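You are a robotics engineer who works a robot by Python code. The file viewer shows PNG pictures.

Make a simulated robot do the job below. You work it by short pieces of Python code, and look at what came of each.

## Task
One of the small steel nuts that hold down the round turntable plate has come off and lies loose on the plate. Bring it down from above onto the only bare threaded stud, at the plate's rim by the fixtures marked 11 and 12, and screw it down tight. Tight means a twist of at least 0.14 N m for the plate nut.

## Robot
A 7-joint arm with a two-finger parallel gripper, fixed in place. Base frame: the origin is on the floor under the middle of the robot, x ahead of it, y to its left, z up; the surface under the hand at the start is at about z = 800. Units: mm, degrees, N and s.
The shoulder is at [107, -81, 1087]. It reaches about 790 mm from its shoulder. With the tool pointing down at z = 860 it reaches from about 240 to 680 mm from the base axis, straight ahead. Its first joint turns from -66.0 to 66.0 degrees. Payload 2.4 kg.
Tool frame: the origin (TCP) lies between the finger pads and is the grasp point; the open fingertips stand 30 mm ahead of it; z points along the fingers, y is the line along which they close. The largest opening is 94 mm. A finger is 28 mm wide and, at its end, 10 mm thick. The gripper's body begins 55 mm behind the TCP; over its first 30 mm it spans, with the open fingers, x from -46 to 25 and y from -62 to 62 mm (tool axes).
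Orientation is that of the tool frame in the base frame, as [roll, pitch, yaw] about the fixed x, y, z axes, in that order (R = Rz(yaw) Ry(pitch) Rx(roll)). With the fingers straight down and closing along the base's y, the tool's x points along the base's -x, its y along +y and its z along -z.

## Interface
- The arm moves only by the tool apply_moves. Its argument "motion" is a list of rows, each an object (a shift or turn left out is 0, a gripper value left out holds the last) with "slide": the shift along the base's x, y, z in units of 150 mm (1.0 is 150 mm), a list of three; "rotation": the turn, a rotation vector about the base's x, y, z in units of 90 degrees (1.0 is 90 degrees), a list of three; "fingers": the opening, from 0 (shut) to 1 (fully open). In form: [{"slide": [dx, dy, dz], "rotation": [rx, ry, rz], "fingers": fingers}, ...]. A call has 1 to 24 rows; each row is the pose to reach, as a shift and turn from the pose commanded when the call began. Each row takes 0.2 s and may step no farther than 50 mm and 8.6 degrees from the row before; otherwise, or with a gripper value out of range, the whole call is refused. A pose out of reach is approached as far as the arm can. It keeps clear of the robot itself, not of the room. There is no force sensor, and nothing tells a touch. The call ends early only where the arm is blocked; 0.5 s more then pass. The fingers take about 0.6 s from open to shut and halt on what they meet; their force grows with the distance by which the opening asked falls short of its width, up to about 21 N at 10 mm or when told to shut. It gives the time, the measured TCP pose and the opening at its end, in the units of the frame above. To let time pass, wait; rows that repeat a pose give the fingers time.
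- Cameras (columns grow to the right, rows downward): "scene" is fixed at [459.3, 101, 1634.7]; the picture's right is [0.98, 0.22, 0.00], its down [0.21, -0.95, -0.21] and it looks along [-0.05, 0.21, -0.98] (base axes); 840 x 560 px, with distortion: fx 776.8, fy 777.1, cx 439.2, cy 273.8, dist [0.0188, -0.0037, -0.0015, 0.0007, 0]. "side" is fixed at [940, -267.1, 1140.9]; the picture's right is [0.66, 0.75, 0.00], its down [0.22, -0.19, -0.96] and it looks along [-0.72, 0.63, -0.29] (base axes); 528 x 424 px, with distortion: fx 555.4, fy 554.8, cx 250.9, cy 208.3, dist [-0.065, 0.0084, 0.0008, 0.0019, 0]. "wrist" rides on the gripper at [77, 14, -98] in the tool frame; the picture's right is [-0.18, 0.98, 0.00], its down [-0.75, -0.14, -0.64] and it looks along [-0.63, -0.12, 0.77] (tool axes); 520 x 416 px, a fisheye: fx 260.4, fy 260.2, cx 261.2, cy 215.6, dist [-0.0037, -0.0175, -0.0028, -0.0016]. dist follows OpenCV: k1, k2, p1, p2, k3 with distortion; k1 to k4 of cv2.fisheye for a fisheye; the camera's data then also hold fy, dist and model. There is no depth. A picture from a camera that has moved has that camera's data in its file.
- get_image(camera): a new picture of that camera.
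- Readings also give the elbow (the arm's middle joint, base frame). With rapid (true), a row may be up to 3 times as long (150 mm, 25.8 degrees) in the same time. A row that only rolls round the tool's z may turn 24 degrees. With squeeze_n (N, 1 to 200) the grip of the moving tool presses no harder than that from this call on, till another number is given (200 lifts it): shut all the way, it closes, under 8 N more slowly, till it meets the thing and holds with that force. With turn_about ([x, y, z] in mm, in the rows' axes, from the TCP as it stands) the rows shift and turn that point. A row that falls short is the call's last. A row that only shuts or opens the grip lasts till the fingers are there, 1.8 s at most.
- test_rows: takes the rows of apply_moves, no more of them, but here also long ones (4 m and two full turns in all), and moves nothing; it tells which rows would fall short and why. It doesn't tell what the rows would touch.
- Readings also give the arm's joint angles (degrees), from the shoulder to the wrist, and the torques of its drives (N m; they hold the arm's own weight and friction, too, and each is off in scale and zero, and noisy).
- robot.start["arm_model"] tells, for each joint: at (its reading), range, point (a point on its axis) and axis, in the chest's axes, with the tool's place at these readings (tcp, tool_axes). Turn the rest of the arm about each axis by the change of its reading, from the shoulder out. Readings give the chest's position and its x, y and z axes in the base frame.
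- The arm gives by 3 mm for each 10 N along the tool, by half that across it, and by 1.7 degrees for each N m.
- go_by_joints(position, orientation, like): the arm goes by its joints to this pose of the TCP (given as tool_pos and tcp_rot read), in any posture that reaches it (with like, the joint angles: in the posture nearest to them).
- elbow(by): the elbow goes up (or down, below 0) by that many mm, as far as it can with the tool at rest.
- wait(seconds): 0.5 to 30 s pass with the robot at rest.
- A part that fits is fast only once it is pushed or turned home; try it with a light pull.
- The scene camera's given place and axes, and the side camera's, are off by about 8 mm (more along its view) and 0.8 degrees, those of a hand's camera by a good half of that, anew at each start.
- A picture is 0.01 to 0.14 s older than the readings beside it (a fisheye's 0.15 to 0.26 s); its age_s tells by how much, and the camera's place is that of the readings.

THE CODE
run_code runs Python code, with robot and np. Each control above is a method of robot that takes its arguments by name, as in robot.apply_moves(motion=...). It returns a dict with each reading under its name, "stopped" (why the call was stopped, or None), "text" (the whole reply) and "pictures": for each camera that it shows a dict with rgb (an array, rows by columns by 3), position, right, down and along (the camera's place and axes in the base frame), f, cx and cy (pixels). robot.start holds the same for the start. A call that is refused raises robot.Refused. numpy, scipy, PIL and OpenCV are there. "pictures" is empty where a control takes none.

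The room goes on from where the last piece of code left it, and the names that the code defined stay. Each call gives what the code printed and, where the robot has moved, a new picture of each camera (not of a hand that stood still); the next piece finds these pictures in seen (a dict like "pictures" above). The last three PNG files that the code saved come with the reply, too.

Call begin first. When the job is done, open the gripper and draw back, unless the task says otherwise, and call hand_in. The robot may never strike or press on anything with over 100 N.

Request:
begin()

```text
The code runs in /workdir/runs/start0.
clock: 0.0
tool_pos: [347.8, 23.8, 1077.5]
tcp_rot: [180.0, 0.0, -180.0]
width: 93.9
joint angles: [37.0, -60.3, 0.6, 125.2, 0.0, 54.2, 23.3]
joint torques: [0.21, 0.24, -5.55, -4.86, 0.02, 0.02, -0.02]
elbow: [136.4, -70.9, 1413.8]
chest position: [-1.2, -0.5, 1119.7]
chest axes: [[1.0, -0.0002, 0.0], [0.0002, 1.0, 0.0], [0.0, 0.0, 1.0]]
at 0 s; pictures: scene, wrist, side
```

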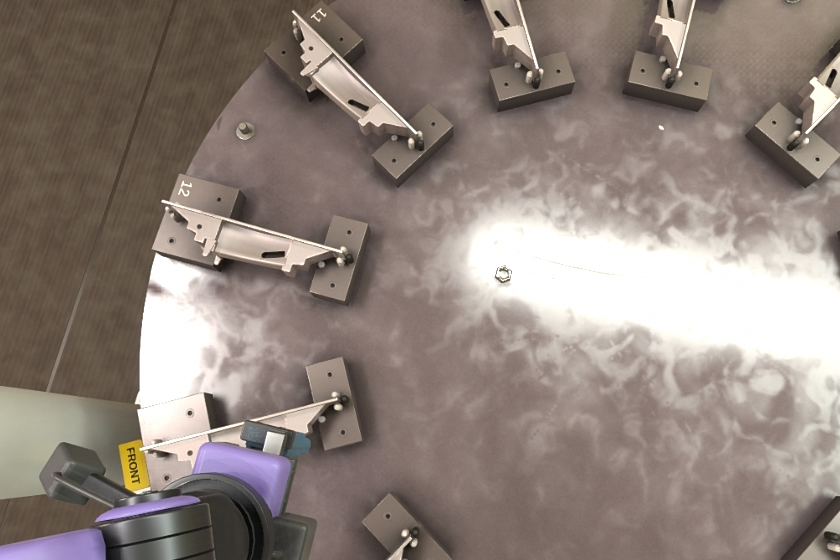

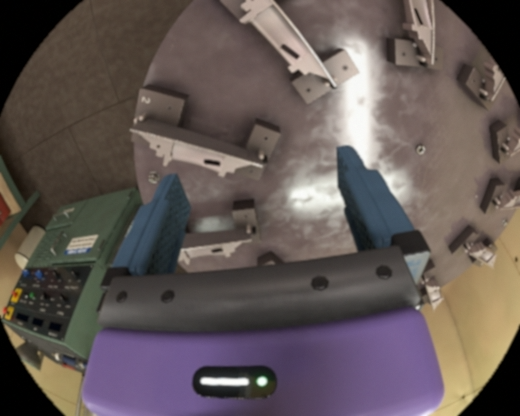

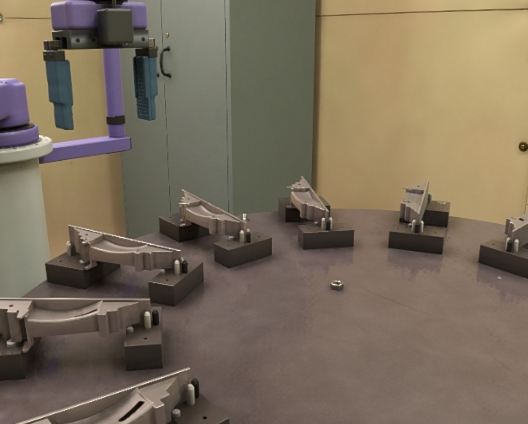

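```python
s=robot.start
for k,v in s.items():
    if k!='pictures': print(k,v)
for c,p in s['pictures'].items():
    print(c,{k:v for k,v in p.items() if k!='rgb'})
from PIL import Image
import cv2
def crop(p,u,v,r=40,z=10,name='a.png'):
    im=p['rgb']
    x0=max(0,int(u-r));y0=max(0,int(v-r))
    c=im[y0:int(v+r),x0:int(u+r)]
    c=cv2.resize(c,None,fx=z,fy=z,interpolation=cv2.INTER_CUBIC)
    Image.fromarray(c).save(name)
    return x0,y0
P=s['pictures']
print(crop(P['scene'],503,274,30,12,'a.png'))
print(crop(P['scene'],245,130,30,12,'b.png'))
print(crop(P['side'],337,285,30,12,'c.png'))
```

```text
stopped None
text clock: 0.0
tool_pos: [347.8, 23.8, 1077.5]
tcp_rot: [180.0, 0.0, -180.0]
width: 93.9
joint angles: [37.0, -60.3, 0.6, 125.2, 0.0, 54.2, 23.3]
joint torques: [0.21, 0.24, -5.55, -4.86, 0.02, 0.02, -0.02]
elbow: [136.4, -70.9, 1413.8]
chest position: [-1.2, -0.5, 1119.7]
chest axes: [[1.0, -0.0002, 0.0], [0.0002, 1.0, 0.0], [0.0, 0.0, 1.0]]
clock 0.0
tool_pos [347.8, 23.8, 1077.5]
tcp_rot [180.0, 0.0, -180.0]
width 93.9
joint angles [37.0, -60.3, 0.6, 125.2, 0.0, 54.2, 23.3]
joint torques [0.21, 0.24, -5.55, -4.86, 0.02, 0.02, -0.02]
elbow [136.4, -70.9, 1413.8]
chest position [-1.2, -0.5, 1119.7]
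chest axes [[1.0, -0.0002, 0.0], [0.0002, 1.0, 0.0], [0.0, 0.0, 1.0]]
arm_model {'at': [36.97, -60.27, 0.57, 125.19, -0.01, 54.24, 23.31], 'range': [[-64.0, 64.0], [-129.0, 129.0], [-84.0, 118.0], [2.0, 147.0], [-164.0, 164.0], [-115.0, 115.0], [-172.0, 172.0]], 'point': [[0.0, 0.0, -113.0], [107.1, -80.6, -33.0], [107.1, -80.6, 0.0], [134.0, -69.0, 290.9], [212.4, -35.2, 262.2], [348.6, 23.5, 155.3], [348.6, 23.5, 92.3]], 'axis': [[0.0, 0.0, -1.0], [0.0, 0.0, -1.0], [-0.3956, 0.9184, 0.0], [-0.3956, 0.9184, 0.0], [0.7453, 0.321, -0.5844], [-0.3957, 0.9184, -0.0001], [0.0, -0.0001, -1.0]], 'slides': [False, False, False, False, False, False, False], 'tcp': [348.6, 23.4, -42.7], 'tool_axes': [[-1.0, 0.0001, 0.0], [0.0001, 1.0, -0.0001], [0.0, -0.0001, -1.0]]}
scene {'position': array([ 459.3,  101. , 1634.7]), 'right': array([0.9766, 0.2151, 0.    ]), 'down': array([ 0.2102, -0.9542, -0.2127]), 'along': array([-0.0458,  0.2077, -0.9771]), 'f': 776.8, 'cx': 439.2, 'cy': 273.8, 'fy': 777.1, 'dist': array([ 0.0188, -0.0037, -0.0015,  0.0007,  0.    ]), 'model': 'radial', 'age_s': 0.107}
wrist {'position': array([ 271.8,   36.4, 1175.2]), 'right': array([1.844e-01, 9.828e-01, 1.000e-04]), 'down': array([ 0.7531, -0.1414,  0.6425]), 'along': array([ 0.6315, -0.1185, -0.7663]), 'f': 260.4, 'cx': 261.2, 'cy': 215.6, 'fy': 260.2, 'dist': array([-0.0037, -0.0175, -0.0028, -0.0016]), 'model': 'fisheye', 'age_s': 0.252}
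side {'position': array([ 940. , -267.1, 1140.9]), 'right': array([0.6623, 0.7492, 0.    ]), 'down': array([ 0.2166, -0.1915, -0.9573]), 'along': array([-0.7172,  0.634 , -0.2892]), 'f': 555.4, 'cx': 250.9, 'cy': 208.3, 'fy': 554.8, 'dist': array([-0.065 ,  0.0084,  0.0008,  0.0019,  0.    ]), 'model': 'radial', 'age_s': 0.053}
(473, 244)
(215, 100)
(307, 255)
at 0 s; pictures: a.png, b.png, c.png
```

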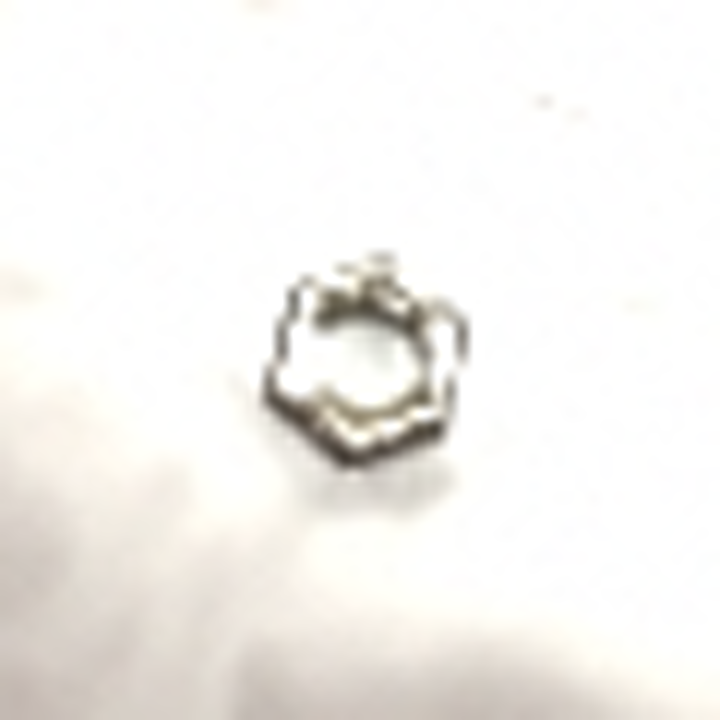

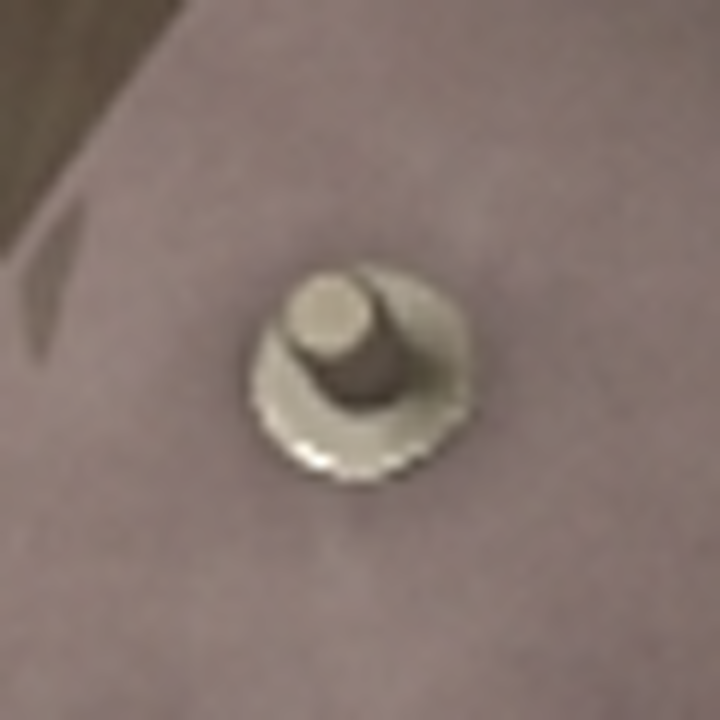

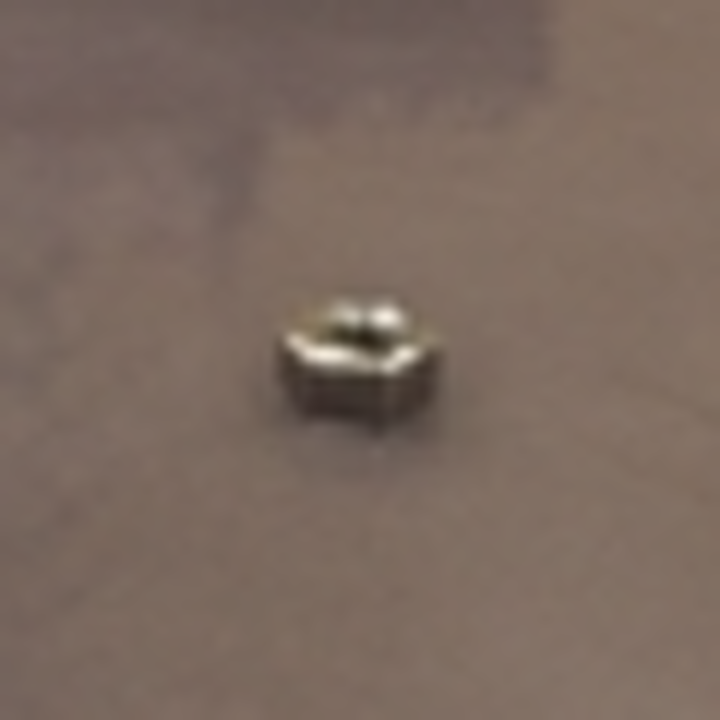

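```python
from scipy.spatial.transform import Rotation as Rot
def KK(p): return np.array([[p['f'],0,p['cx']],[0,p['fy'],p['cy']],[0,0,1.]])
def RC(p):
    M=np.array([p['right'],p['down'],p['along']],float).T
    U,S,Vt=np.linalg.svd(M); return U@Vt
def nray(p,u,v):
    pt=np.array([[[u,v]]],float)
    if p['model']=='fisheye':
        x=(u-p['cx'])/p['f'];y=(v-p['cy'])/p['fy']
        td=np.hypot(x,y);k=p['dist'];t=td
        for i in range(30):
            f=t*(1+k[0]*t**2+k[1]*t**4+k[2]*t**6+k[3]*t**8)-td
            df=1+3*k[0]*t**2+5*k[1]*t**4+7*k[2]*t**6+9*k[3]*t**8
            t-=f/df
        return np.array([np.sin(t)*x/max(td,1e-9),np.sin(t)*y/max(td,1e-9),np.cos(t)])
    n=cv2.undistortPoints(pt,KK(p),np.array(p['dist'],float))[0,0]
    d=np.array([n[0],n[1],1]);return d/np.linalg.norm(d)
def ray(p,u,v):
    return np.array(p['position'],float),RC(p)@nray(p,u,v)
def nproj(p,c):
    c=np.atleast_2d(c)
    if p['model']=='fisheye':
        r=np.hypot(c[:,0],c[:,1]);t=np.arctan2(r,c[:,2]);k=p['dist']
        td=t*(1+k[0]*t**2+k[1]*t**4+k[2]*t**6+k[3]*t**8)
        r=np.maximum(r,1e-9)
        return np.stack([p['cx']+p['f']*td*c[:,0]/r,p['cy']+p['fy']*td*c[:,1]/r],1)
    return cv2.projectPoints(c.astype(float),np.zeros(3),np.zeros(3),KK(p),np.array(p['dist'],float))[0][:,0]
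def proj(p,X):
    X=np.asarray(X,float)
    c=(np.atleast_2d(X)-p['position'])@RC(p)
    o=nproj(p,c)
    return o[0] if X.ndim==1 else o
def onz(p,u,v,z):
    o,d=ray(p,u,v);return o+d*(z-o[2])/d[2]
def tri(rs):
    A=np.zeros((3,3));b=np.zeros(3)
    for o,d in rs:
        M=np.eye(3)-np.outer(d,d);A+=M;b+=M@o
    X=np.linalg.solve(A,b)
    return X,[np.linalg.norm(np.cross(X-o,d)) for o,d in rs]
np.set_printoptions(precision=2,suppress=True,linewidth=150)
print(tri([ray(P['scene'],503,274),ray(P['side'],336.5,284.5),ray(P['wrist'],420,149)]))
print(onz(P['scene'],503,274,805),onz(P['side'],336.5,284.5,805),onz(P['wrist'],420,149,805))
print(onz(P['scene'],244.7,130.7,802))
X=onz(P['scene'],244.7,130.7,802)
print(proj(P['side'],X),proj(P['wrist'],X))
Image.fromarray(cv2.resize(P['side']['rgb'],None,fx=3,fy=3,interpolation=cv2.INTER_CUBIC)).save('a.png')
Image.fromarray(cv2.resize(P['wrist']['rgb'],None,fx=3,fy=3,interpolation=cv2.INTER_CUBIC)).save('b.png')
Image.fromarray(cv2.resize(P['scene']['rgb'],None,fx=2,fy=2,interpolation=cv2.INTER_CUBIC)).save('c.png')
```

```text
(array([484.92, 289.52, 808.23]), [np.float64(3.9597832672330253), np.float64(7.721692126751884), np.float64(10.270133207717008)])
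[488.56 292.15 805.  ] [472.95 310.19 805.  ] [478.36 280.97 805.  ]
[167.71 393.21 802.  ]
[242.2  224.18] [461.27  -6.74]
at 0 s; pictures: a.png, b.png, c.png
```

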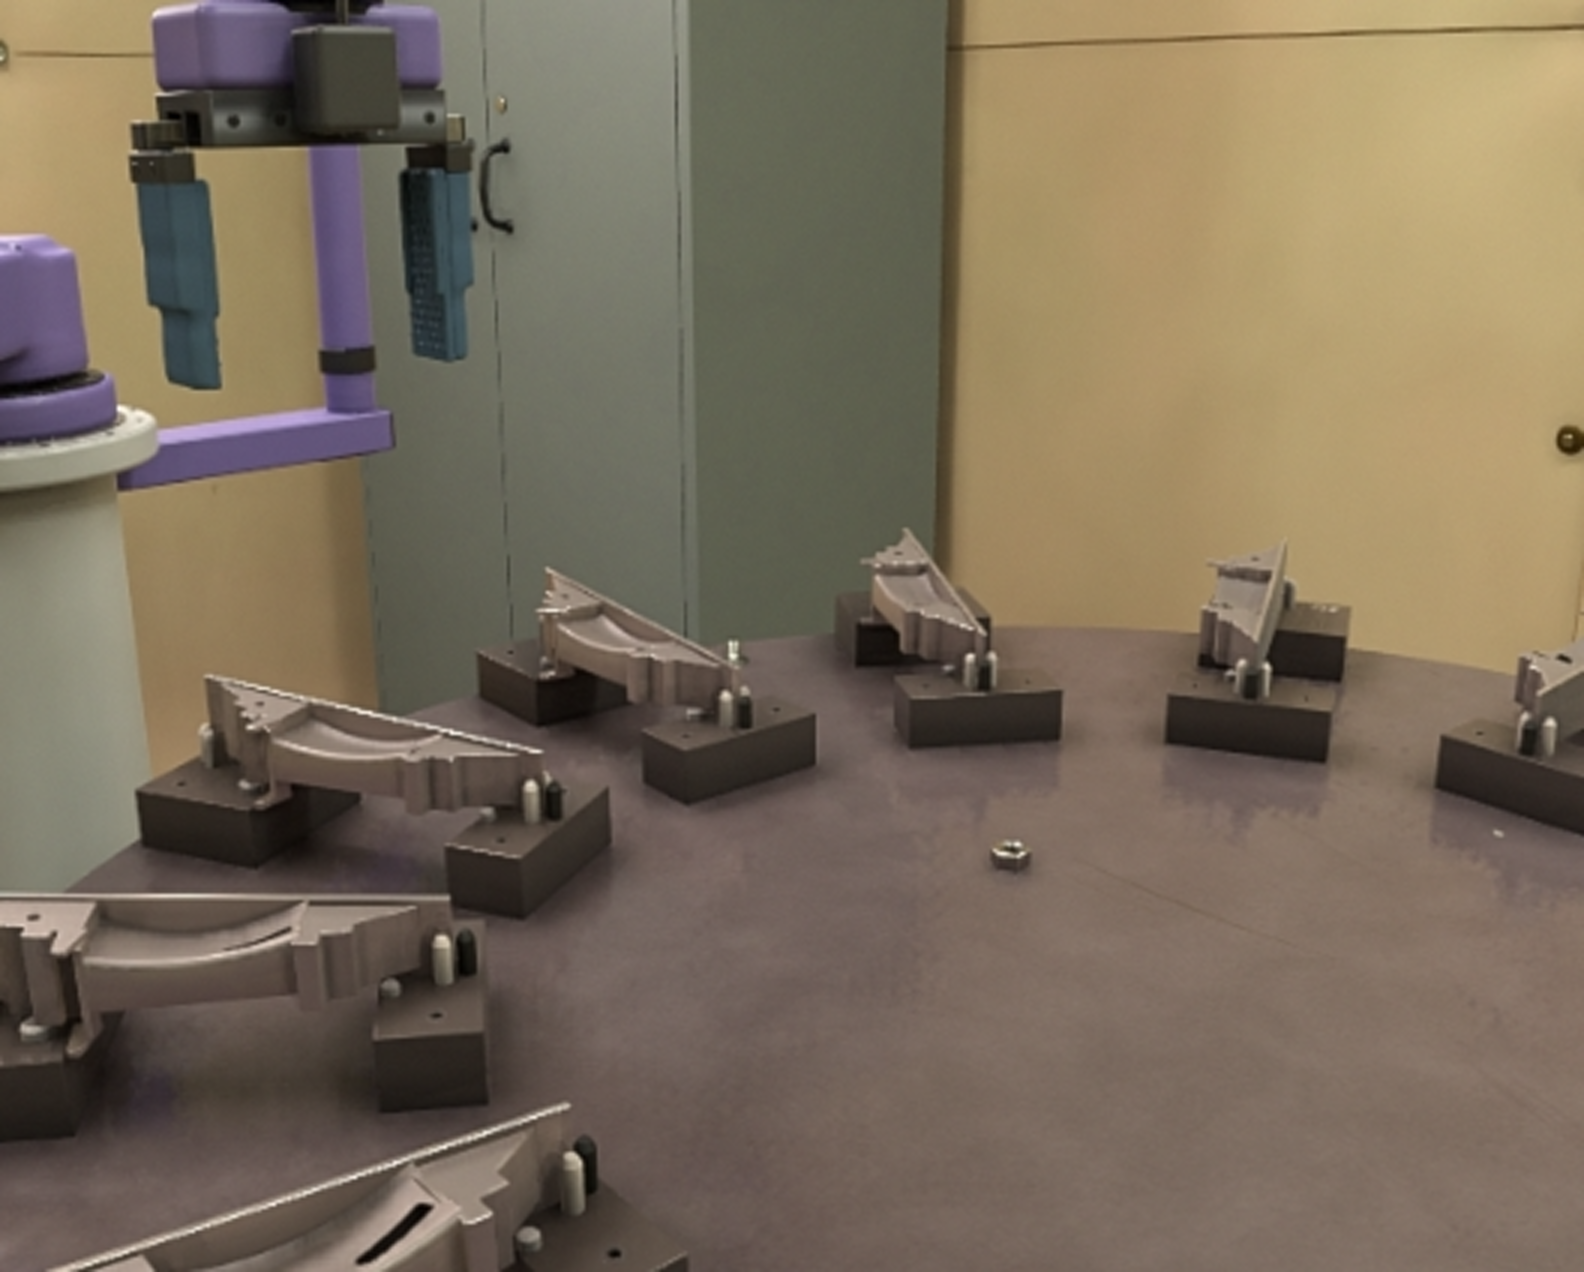

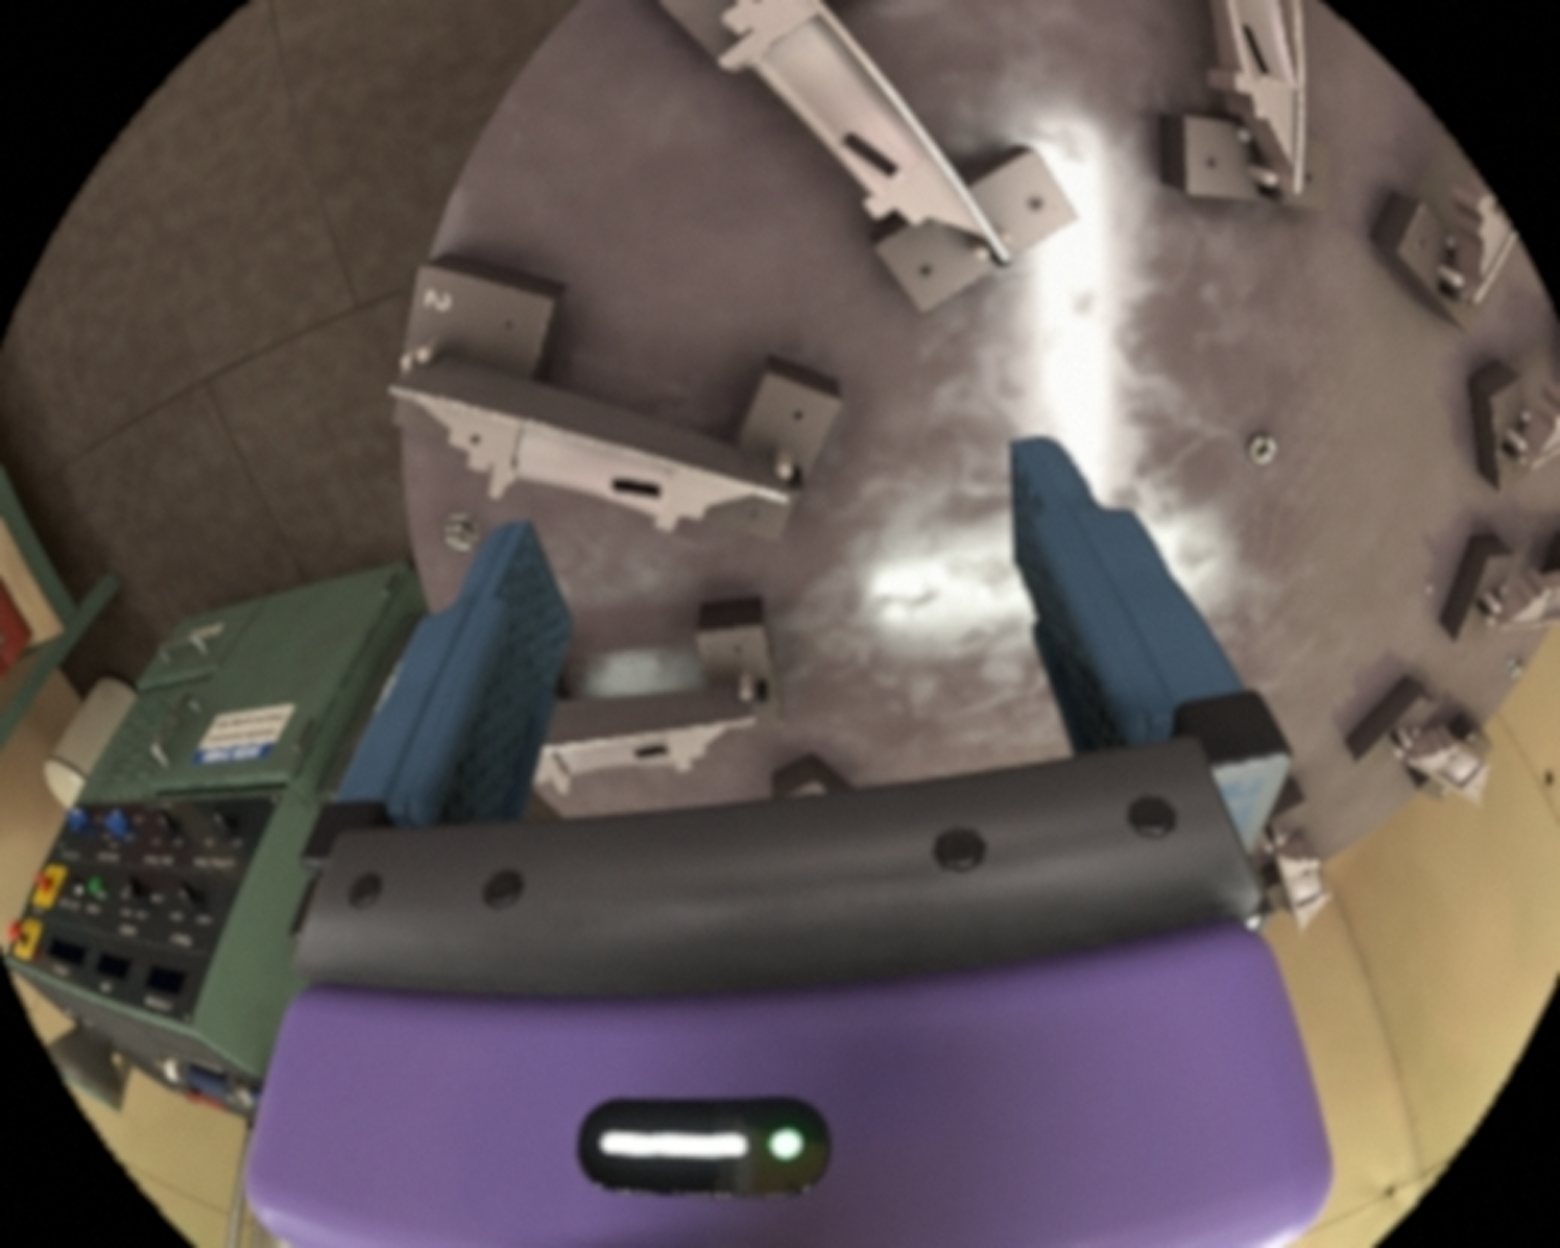

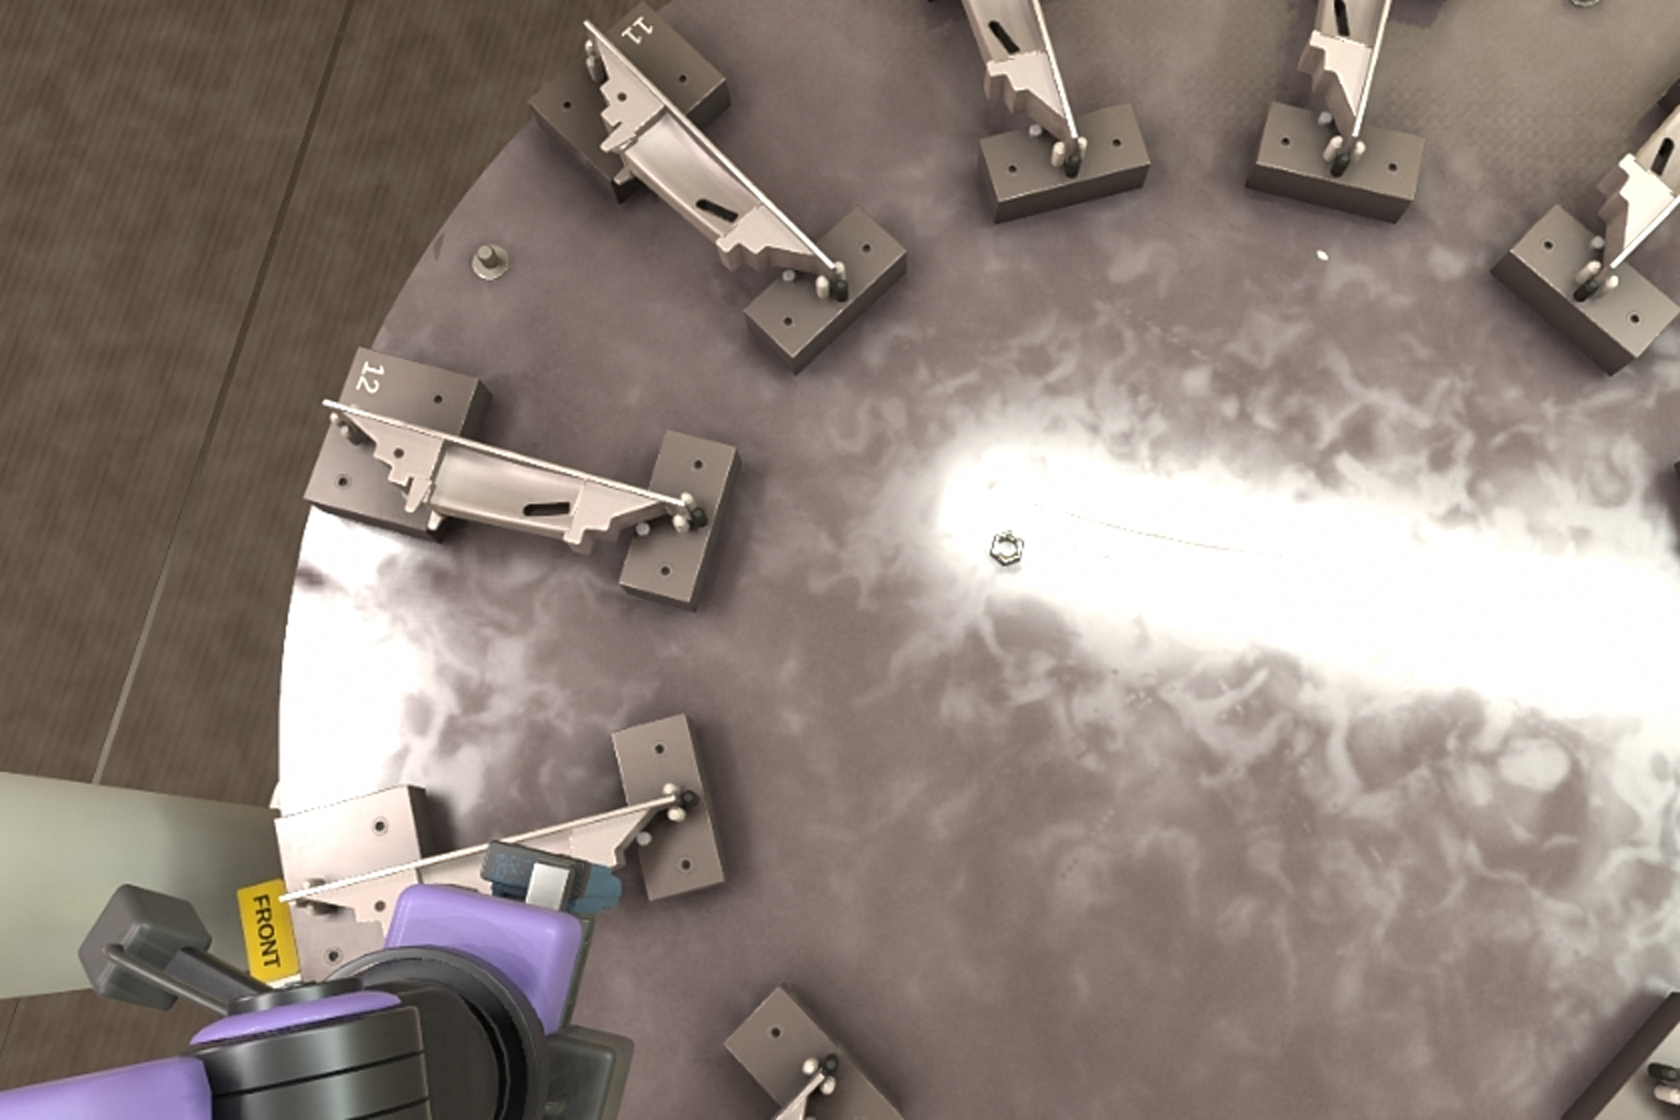

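```python
def Rrpy(r): return Rot.from_euler('xyz',r,degrees=True)
R0=Rrpy([180,0,180])
def Ryaw(a,tilt=None):
    R=Rot.from_euler('z',a,degrees=True)*R0
    return R
cmd={'p':np.array(s['tool_pos'],float),'R':R0,'f':1.0}
log=[]
last=dict(s)
def rows_to(p,R,f=None,step=35,rstep=7,hold=0):
    d=np.array(p,float)-cmd['p']
    rv=(R*cmd['R'].inv()).as_rotvec(degrees=True)
    n=int(max(1,np.ceil(np.linalg.norm(d)/step),np.ceil(np.linalg.norm(rv)/rstep)))
    return d,rv,n
def show(r):
    print('t',r['clock'],'pos',r['tool_pos'],'rot',r['tcp_rot'],'w',r['width'],'stop',r['stopped'],'| cmd',cmd['p'])
    print('   q',r['joint angles'],'tq',r['joint torques'])
def goto(p=None,R=None,f=None,step=35,rstep=7,hold=0,verbose=True,**kw):
    global last
    if p is None:p=cmd['p']
    if R is None:R=cmd['R']
    if f is not None: cmd['f']=f
    d,rv,n=rows_to(p,R,f,step,rstep)
    done=0
    while done<n:
        m=min(24-hold,n-done)
        rows=[{'slide':list(d*(i+1)/n/150),'rotation':list(rv*(i+1)/n/90),'fingers':cmd['f']} for i in range(m)]
        if done+m==n: rows+= [rows[-1]]*hold
        r=robot.apply_moves(motion=rows,**kw)
        cmd['p']=cmd['p']+d*m/n
        cmd['R']=Rot.from_rotvec(rv*m/n,degrees=True)*cmd['R']
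        done+=m;last=r
        log.append({k:v for k,v in r.items() if k!='pictures'}|{'cp':cmd['p'].copy(),'cR':cmd['R']})
        if r['stopped']:
            print('STOPPED',r['text']);break
    if verbose: show(r)
    return r
def trows(p,R):
    d=np.array(p,float)-cmd['p']
    rv=(R*cmd['R'].inv()).as_rotvec(degrees=True)
    return robot.test_rows(motion=[{'slide':list(d/150),'rotation':list(rv/90)}])
print(trows([485,290,832],R0)['text'])
print(trows([168,393,835],R0)['text'])
r=goto([470,270,1000],R0)
print(r['text'])
```

```text
every row is in reach
every row is in reach
t 2.3 pos [471.3, 270.0, 999.4] rot [-179.9, -0.1, -180.0] w 93.9 stop None | cmd [ 470.  270. 1000.]
   q [7.3, -47.7, 39.9, 84.6, 0.0, 55.6, 40.5] tq [0.85, -0.29, -12.0, -4.53, 0.02, -0.09, -0.03]
clock: 2.3
tool_pos: [471.3, 270.0, 999.4]
tcp_rot: [-179.9, -0.1, -180.0]
width: 93.9
joint angles: [7.3, -47.7, 39.9, 84.6, 0.0, 55.6, 40.5]
joint torques: [0.85, -0.29, -12.0, -4.53, 0.02, -0.09, -0.03]
elbow: [292.1, 119.6, 1327.9]
joints allow a turn about the tool's z of: [130.0, -210.0]
chest position: [-1.2, -0.5, 1119.7]
chest axes: [[1.0, 0.0, 0.0], [0.0, 1.0, 0.0], [0.0, 0.0, 1.0]]
at 2 s; pictures: scene, wrist, side
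```

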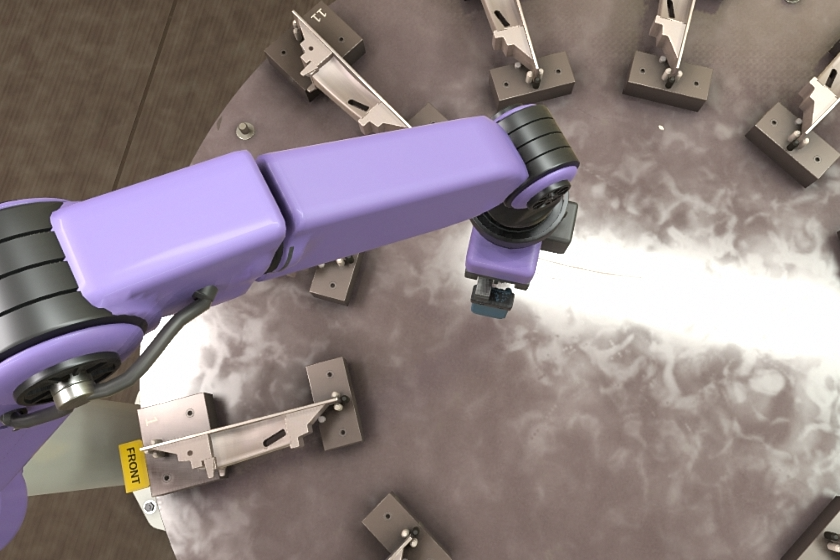

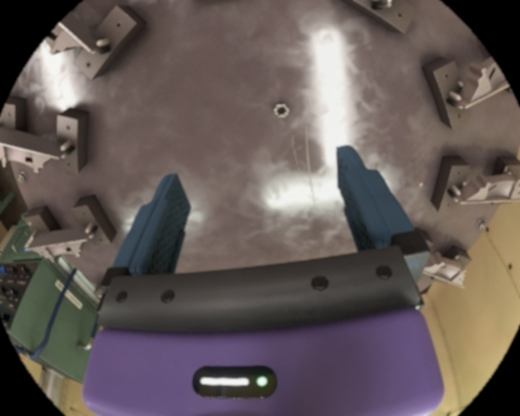

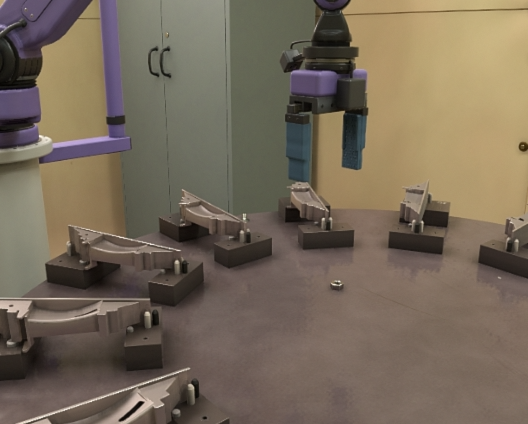

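```python
views=[]
def snap(tag='',wt=0.6):
    global last
    r=robot.wait(seconds=wt); last=r
    g=robot.get_image(camera='wrist')
    p=g['pictures']['wrist']
    v={'tag':tag,'pic':p,'pos':np.array(r['tool_pos']),'R':Rrpy(r['tcp_rot']),'cp':cmd['p'].copy(),'cR':cmd['R'],'q':r['joint angles'],'w':r['width'],'tq':r['joint torques']}
    views.append(v);return v
v=snap('nut')
print({k:x for k,x in v['pic'].items() if k!='rgb'}, v['pos'])
for (p,a) in [([485,290,920],0),([485,290,920],-60),([485,290,920],-110),([485,290,870],-60),([485,290,870],0),([485,290,870],60),([485,290,870],120),([485,290,870],180),([485,290,920],180),([485,290,920],90)]:
    goto(p,Ryaw(a))
    snap('nut')
def sheet(vs,name,cols=4,z=1):
    ims=[cv2.resize(v['pic']['rgb'],None,fx=z,fy=z) for v in vs]
    while len(ims)%cols: ims.append(np.zeros_like(ims[0]))
    Image.fromarray(np.vstack([np.hstack(ims[i:i+cols]) for i in range(0,len(ims),cols)])).save(name)
sheet(views,'a.png')
```

```text
{'position': array([ 393. ,  283.1, 1095.9]), 'right': array([ 0.18,  0.98, -0.  ]), 'down': array([ 0.75, -0.14,  0.64]), 'along': array([ 0.63, -0.12, -0.77]), 'f': 260.4, 'cx': 261.2, 'cy': 215.6, 'fy': 260.2, 'dist': array([-0.  , -0.02, -0.  , -0.  ]), 'model': 'fisheye', 'age_s': 0.23} [471.  269.6 999.5]
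t 3.9 pos [485.8, 290.1, 917.3] rot [-179.9, 0.0, -180.0] w 93.9 stop None | cmd [485. 290. 920.]
   q [7.0, -48.1, 53.1, 78.4, 0.0, 48.5, 41.1] tq [0.19, 0.15, -13.19, -4.14, 0.05, -0.09, -0.04]
t 6.8 pos [486.6, 289.8, 919.2] rot [-179.9, 0.0, 120.1] w 93.9 stop None | cmd [485. 290. 920.]
   q [1.5, -41.4, 51.4, 81.5, 0.1, 47.2, 99.7] tq [0.65, 0.16, -12.75, -4.36, -0.02, -0.04, -0.07]
t 9.3 pos [484.7, 289.2, 919.3] rot [-179.8, -0.2, 69.7] w 93.9 stop None | cmd [485. 290. 920.]
   q [-0.8, -38.5, 50.6, 83.3, 0.2, 46.1, 149.4] tq [0.53, 0.36, -12.93, -4.06, 0.02, -0.11, -0.07]
t 12.0 pos [486.8, 288.7, 869.7] rot [179.7, 0.0, 120.2] w 93.9 stop None | cmd [485. 290. 870.]
   q [1.7, -41.5, 57.8, 81.0, -0.2, 41.0, 99.8] tq [0.45, 0.34, -13.33, -3.74, 0.06, -0.09, 0.0]
t 14.7 pos [486.4, 287.7, 870.3] rot [179.8, 0.3, -179.9] w 93.9 stop None | cmd [485. 290. 870.]
   q [7.1, -47.9, 59.1, 78.0, 0.0, 42.7, 40.7] tq [0.45, -0.04, -13.48, -3.95, 0.11, -0.09, -0.03]
t 17.4 pos [486.9, 290.0, 869.9] rot [-179.8, 0.0, -120.1] w 93.9 stop None | cmd [485. 290. 870.]
   q [9.1, -50.5, 59.9, 76.2, -0.2, 43.8, -18.4] tq [-0.19, 0.23, -13.19, -4.37, 0.0, 0.04, 0.05]
t 20.2 pos [486.7, 289.6, 870.4] rot [180.0, 0.0, -60.1] w 93.9 stop None | cmd [485. 290. 870.]
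   q [13.3, -55.3, 61.1, 73.3, 0.0, 45.5, -78.0] tq [0.16, 0.0, -13.58, -4.49, -0.02, -0.02, 0.0]
t 23.0 pos [487.2, 290.1, 869.7] rot [-180.0, 0.1, -0.1] w 93.9 stop None | cmd [485. 290. 870.]
   q [14.7, -57.0, 61.8, 71.8, 0.0, 46.3, -137.7] tq [0.07, 0.33, -13.47, -4.58, -0.03, 0.0, 0.05]
t 24.4 pos [486.6, 292.2, 921.6] rot [-180.0, 0.1, 0.0] w 93.9 stop None | cmd [485. 290. 920.]
   q [16.3, -58.9, 56.1, 71.1, 0.0, 52.7, -137.3] tq [-0.26, 0.5, -13.43, -4.58, 0.05, 0.06, 0.03]
t 28.0 pos [486.0, 289.3, 920.5] rot [-179.7, -0.1, -90.2] w 93.9 stop None | cmd [485. 290. 920.]
   q [12.8, -54.8, 54.2, 75.1, -0.2, 50.5, -47.8] tq [-0.03, 0.64, -12.69, -4.67, 0.04, 0.0, -0.08]
at 29 s; pictures: scene, wrist, side
```

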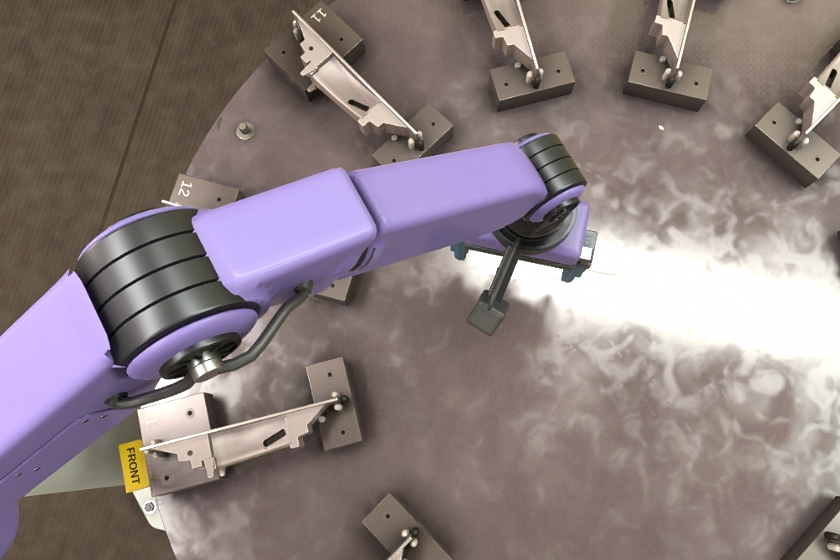

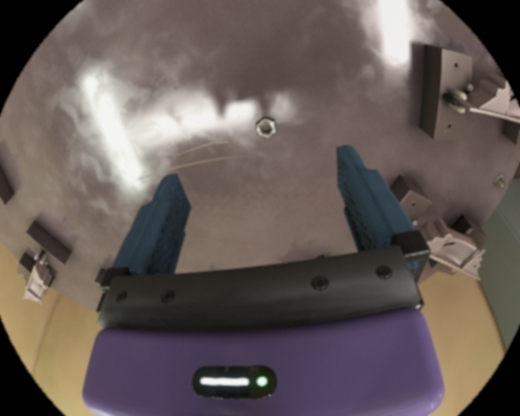

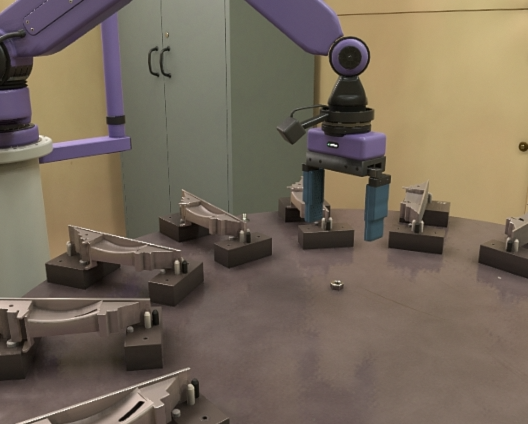

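View /workdir/runs/start0/a.png

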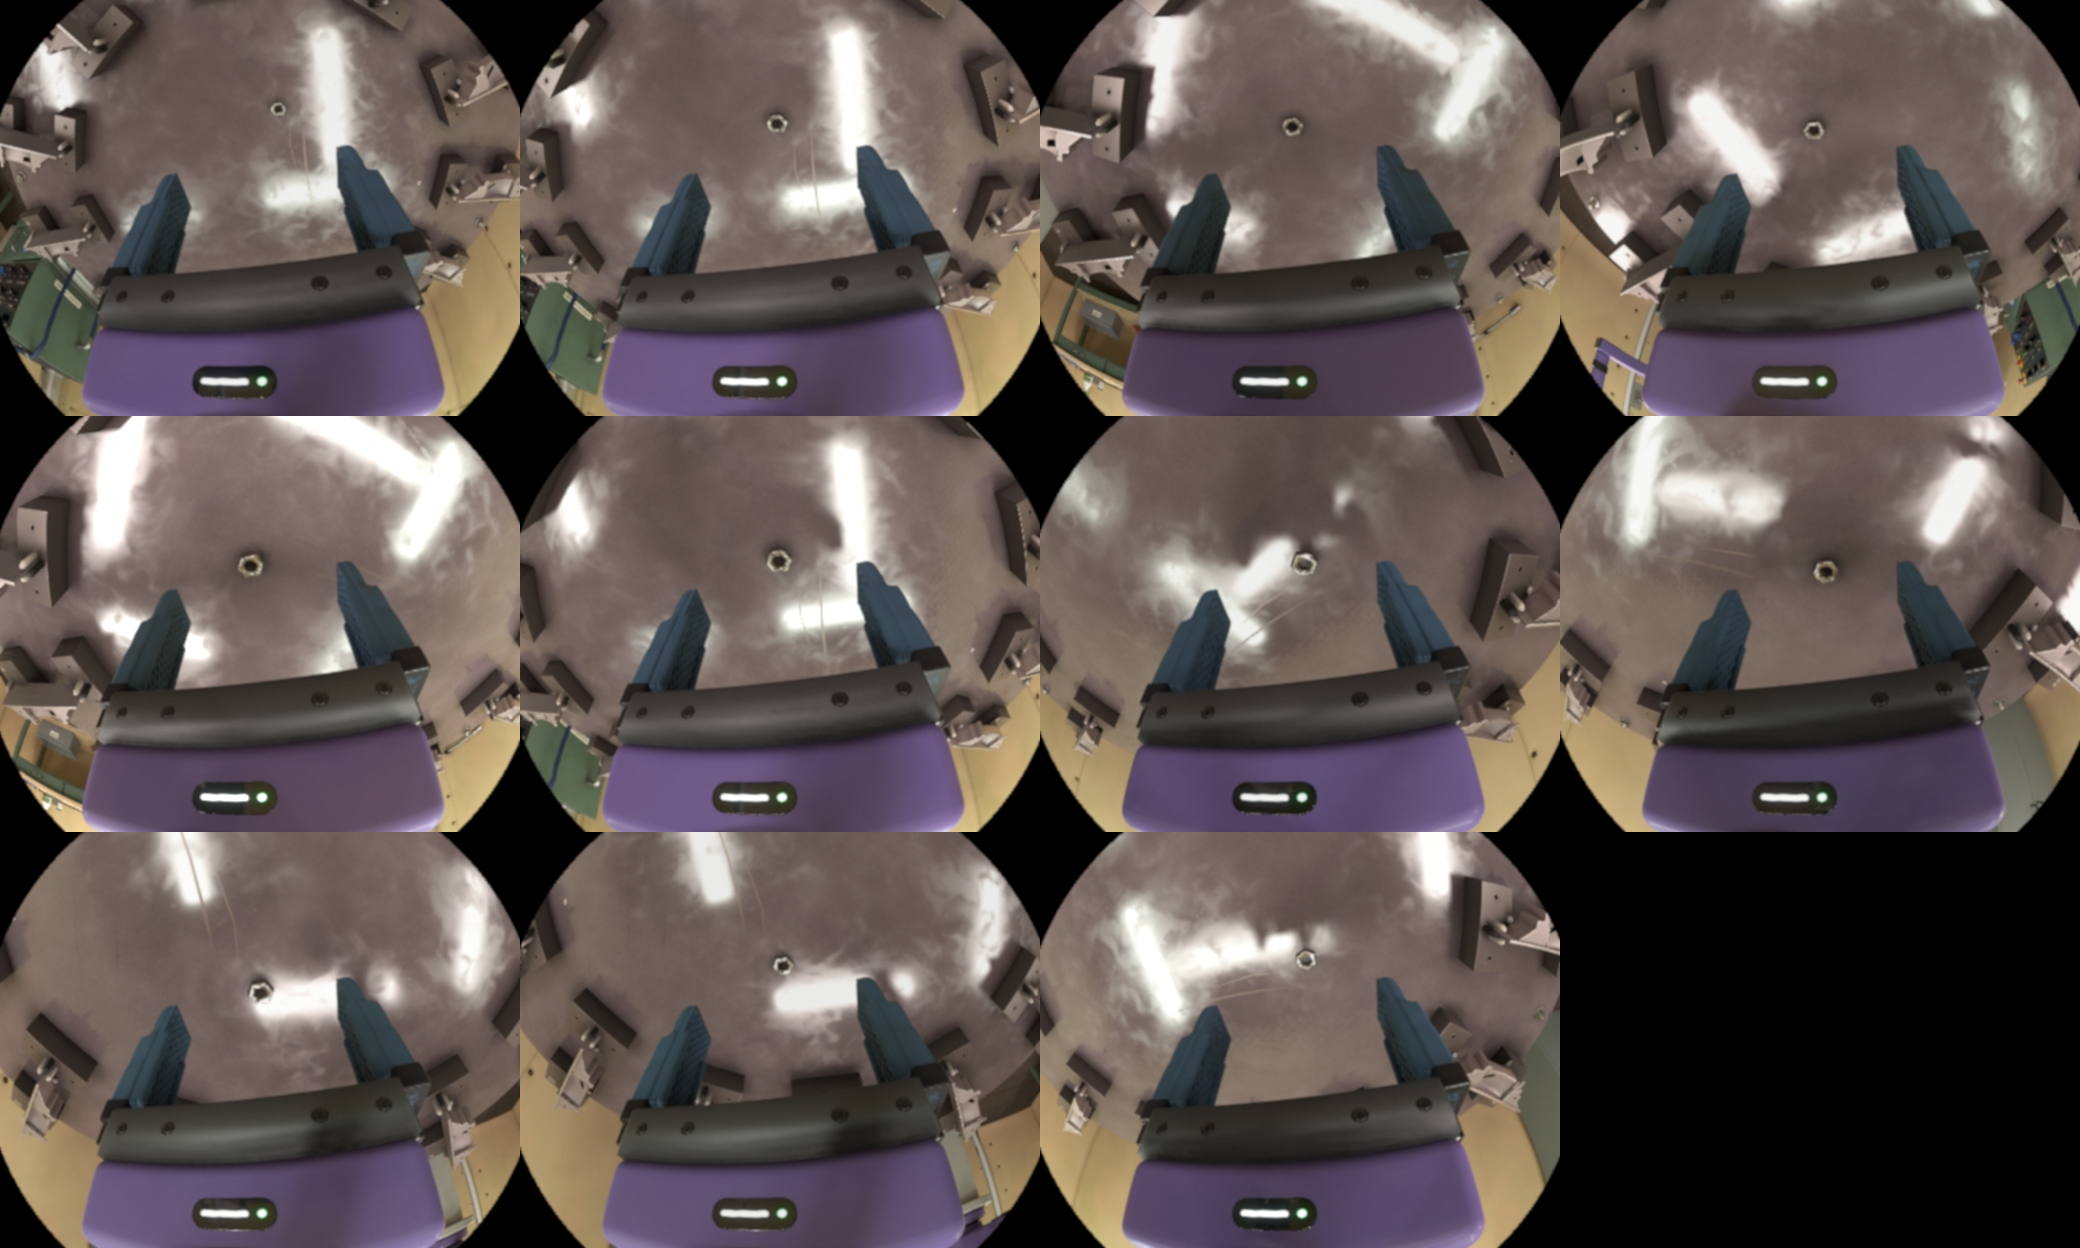

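```python
for v in views: print(v['pos'],v['cp'],(v['R']*v['cR'].inv()).as_rotvec(degrees=True), v['R'].inv().apply(v['pic']['position']-v['pos']), proj(v['pic'],[485,290,805]))
def patch(p,uv,r=16,z=10):
    M=np.array([[1/z,0,uv[0]-r+0.5/z],[0,1/z,uv[1]-r+0.5/z]])
    return cv2.warpAffine(p['rgb'],M,(int(2*r*z),int(2*r*z)),flags=cv2.INTER_CUBIC|cv2.WARP_INVERSE_MAP)
def grid(ims,name,cols=4):
    ims=list(ims)
    while len(ims)%cols: ims.append(np.zeros_like(ims[0]))
    Image.fromarray(np.vstack([np.hstack(ims[i:i+cols]) for i in range(0,len(ims),cols)])).save(name)
grid([patch(v['pic'],proj(v['pic'],[485,290,805]),20,8) for v in views],'b.png')
```

```text
[471.  269.6 999.5] [ 470.  270. 1000.] [-0. -0.  0.] [ 78.   13.5 -96.4] [282.16 111.77]
[485.7 289.9 917.6] [485. 290. 920.] [-0. -0.  0.] [ 77.1  13.6 -98.2] [262.08 126.13]
[486.6 289.9 919.2] [485. 290. 920.] [0.09 0.05 0.1 ] [ 76.3   15.23 -97.97] [258.81 125.  ]
[484.7 288.9 919.3] [485. 290. 920.] [ 0.26  0.12 -0.1 ] [ 76.12  15.27 -97.19] [259.98 124.38]
[486.7 288.5 869.7] [485. 290. 870.] [-0.02 -0.36  0.  ] [ 77.12  13.94 -97.5 ] [260.34 149.12]
[486.3 287.8 870.3] [485. 290. 870.] [ 0.2 -0.3 -0.1] [ 76.21  15.21 -98.85] [262.63 147.33]
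[486.6 290.3 869.9] [485. 290. 870.] [-0.15 -0.26 -0.2 ] [ 77.7   14.9  -97.18] [262.04 150.51]
[486.6 290.6 869.9] [485. 290. 870.] [ 0. -0.  0.] [ 79.08  14.83 -98.2 ] [263.86 153.5 ]
[487.2 290.1 869.7] [485. 290. 870.] [0.  0.1 0. ] [ 77.03  15.1  -98.23] [261.16 154.25]
[486.5 292.4 921.2] [485. 290. 920.] [0.  0.1 0. ] [ 77.83  14.7  -96.34] [264.61 128.47]
[486.2 289.2 920.1] [485. 290. 920.] [-0.  -0.2  0. ] [ 78.8   14.56 -97.85] [263.24 128.73]
at 29 s; pictures: b.png
```

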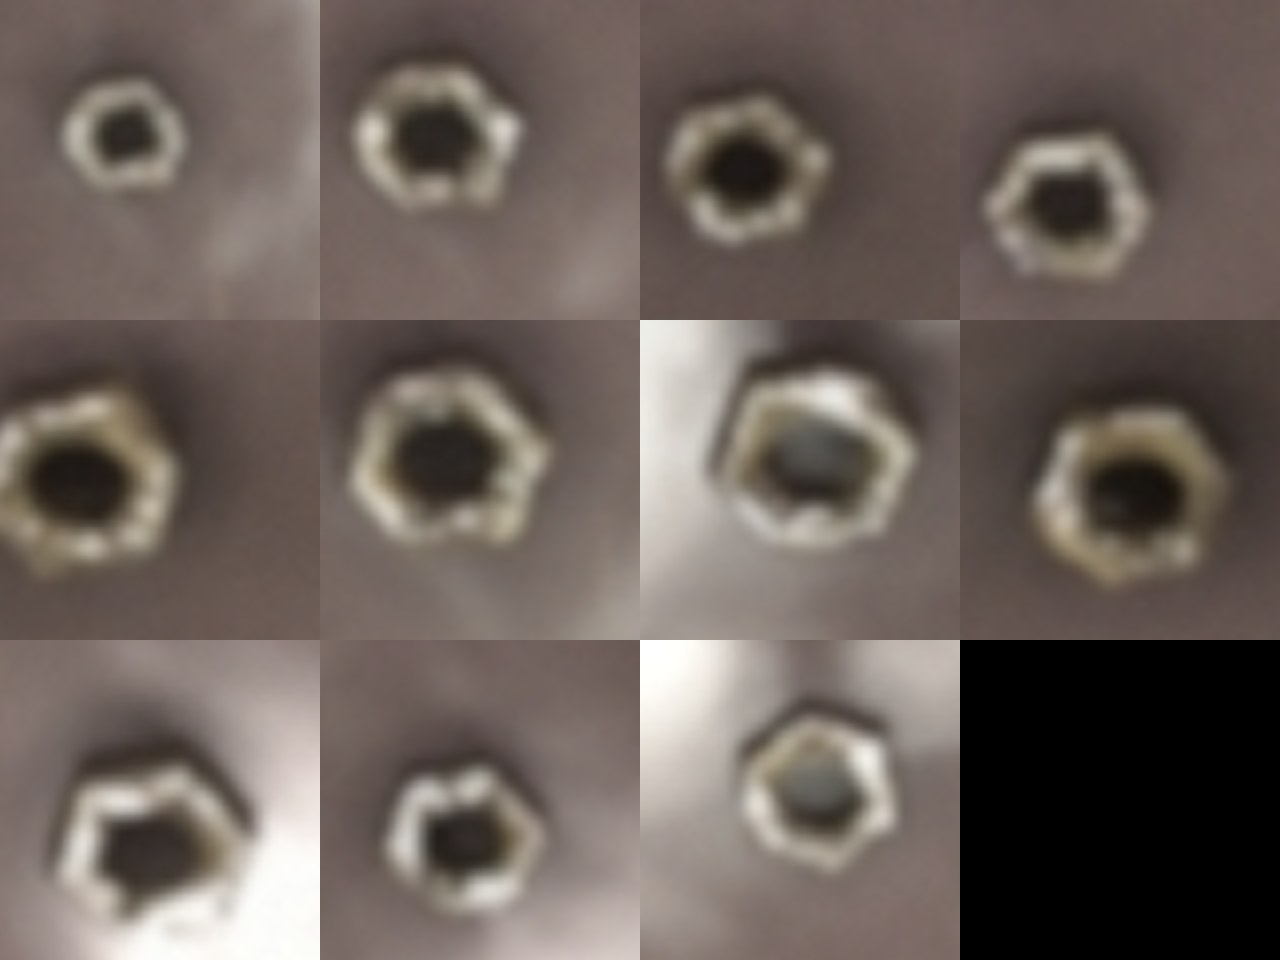

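```python
from scipy.optimize import least_squares
offs=np.array([[125,134],[117,137],[108,170],[108,204],[80,158],[128,138],[180,138],[170,172],[152,208],[145,200],[180,150]],float)
uvn=np.array([proj(v['pic'],[485,290,805]) for v in views])+(offs-160)/8
# nominal mount
Rm=Rot.from_matrix(np.array([ (v['R'].inv().as_matrix()@RC(v['pic'])) for v in views])).mean()
print(Rm.as_matrix().T.round(4))
print([ (Rm.inv()*Rot.from_matrix(v['R'].inv().as_matrix()@RC(v['pic']))).as_rotvec(degrees=True) for v in views])
tm=np.array([77,14,-98.])
W=views[0]['pic']
def toolpose(v,src):
    if src=='cmd': return v['cp'],v['cR']
    if src=='meas': return v['pos'],v['R']
    if src=='cam':
        R=Rot.from_matrix(RC(v['pic']))*Rm.inv()
        return v['pic']['position']-R.apply(tm),R
def campose(p,R,he):
    return p+R.apply(tm+he[:3]), R*Rm*Rot.from_rotvec(he[3:6],degrees=True)
def pj(p,R,he,X):
    c,Rc=campose(p,R,he)
    return nproj(W,Rc.inv().apply(np.atleast_2d(X)-c))
for src in ['cmd','meas','cam']:
    def res(x):
        o=[pj(*toolpose(v,src),x[:6],x[6:9])[0]-uv for v,uv in zip(views,uvn)]
        return np.r_[np.ravel(o)/0.5,x[:3]/3,x[3:6]/0.5]
    f=least_squares(res,np.r_[np.zeros(6),485,290,805])
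    print(src,f.x,np.sqrt(np.mean(f.fun[:22]**2))*0.5, f.fun[:22]*0.5)
```

```text
[[-0.18  0.98  0.  ]
 [-0.75 -0.14 -0.64]
 [-0.63 -0.12  0.77]]
[array([-0.07, -0.01, -0.01]), array([-0.01,  0.02,  0.07]), array([-0.09, -0.06,  0.01]), array([-0.16,  0.07,  0.03]), array([ 0.09, -0.09, -0.06]), array([ 0.11, -0.05, -0.03]), array([-0.06,  0.14,  0.12]), array([-0.02, -0.  , -0.07]), array([ 0.1 , -0.02,  0.01]), array([ 0.08, -0.09,  0.02]), array([ 0.03,  0.1 , -0.08])]
cmd [  2.58   2.82  -0.     0.15   0.01  -0.   479.22 290.07 799.95] 0.8973421824343418 [ 0.31  0.42  1.25 -1.29  0.6  -0.34 -0.02  1.1   0.58  0.97 -1.47  0.5   0.36 -0.13  1.13 -0.21 -0.13 -0.9  -2.47  0.39 -0.11 -0.55]
meas [  2.27   2.85  -0.17  -0.07   0.13   0.11 480.68 289.94 803.31] 0.4627311154034669 [ 0.03  0.36  0.53  0.33 -0.43  0.09  0.79 -0.1  -0.64 -0.22  0.25  0.14 -0.12 -0.18  1.   -0.34 -0.41  0.67 -0.44 -0.76 -0.53  0.02]
cam [  4.82   1.97   0.21  -0.42   0.24   0.37 480.76 289.4  799.33] 0.8324379390174472 [ 0.24  0.7   0.91 -0.03 -1.03 -0.68 -0.03 -1.26  1.09  0.55 -1.03 -1.03 -1.5  -0.11  1.56  0.57  0.03 -0.04  0.55  0.38 -0.73  1.06]
at 29 s; pictures: none, as the robot has not moved
```

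```python
he=np.array([2.27,2.85,0,-0.07,0.13,0.11])
def rect(v,c,z,half=20,res=0.1,he_=None,pose=None):
    h=he if he_ is None else he_
    n=int(2*half/res)
    g=(np.arange(n)+0.5)*res-half
    X=np.stack([c[0]+np.tile(g,n),c[1]-np.repeat(g,n),np.full(n*n,z)],1)
    p,R=(v['pos'],v['R']) if pose is None else pose
    uv=pj(p,R,h,X).astype(np.float32).reshape(n,n,2)
    return cv2.remap(v['pic']['rgb'],uv[...,0],uv[...,1],cv2.INTER_CUBIC)
ims=[rect(v,[480.7,290],803.3,16,0.1) for v in views]
ims.append(np.mean(ims[1:],0).astype(np.uint8))
grid(ims,'r1.png')
ims=[rect(v,[480.7,290],796,100,0.5) for v in views]
def hp(im):
    g=np.log(cv2.cvtColor(im,cv2.COLOR_RGB2GRAY).astype(np.float32)+10)
    g=cv2.GaussianBlur(g,(0,0),1.5)-cv2.GaussianBlur(g,(0,0),8)
    return np.clip(128+g*2000,0,255).astype(np.uint8)
grid([hp(i) for i in ims],'r2.png')
```

```text
at 29 s; pictures: r1.png, r2.png
```

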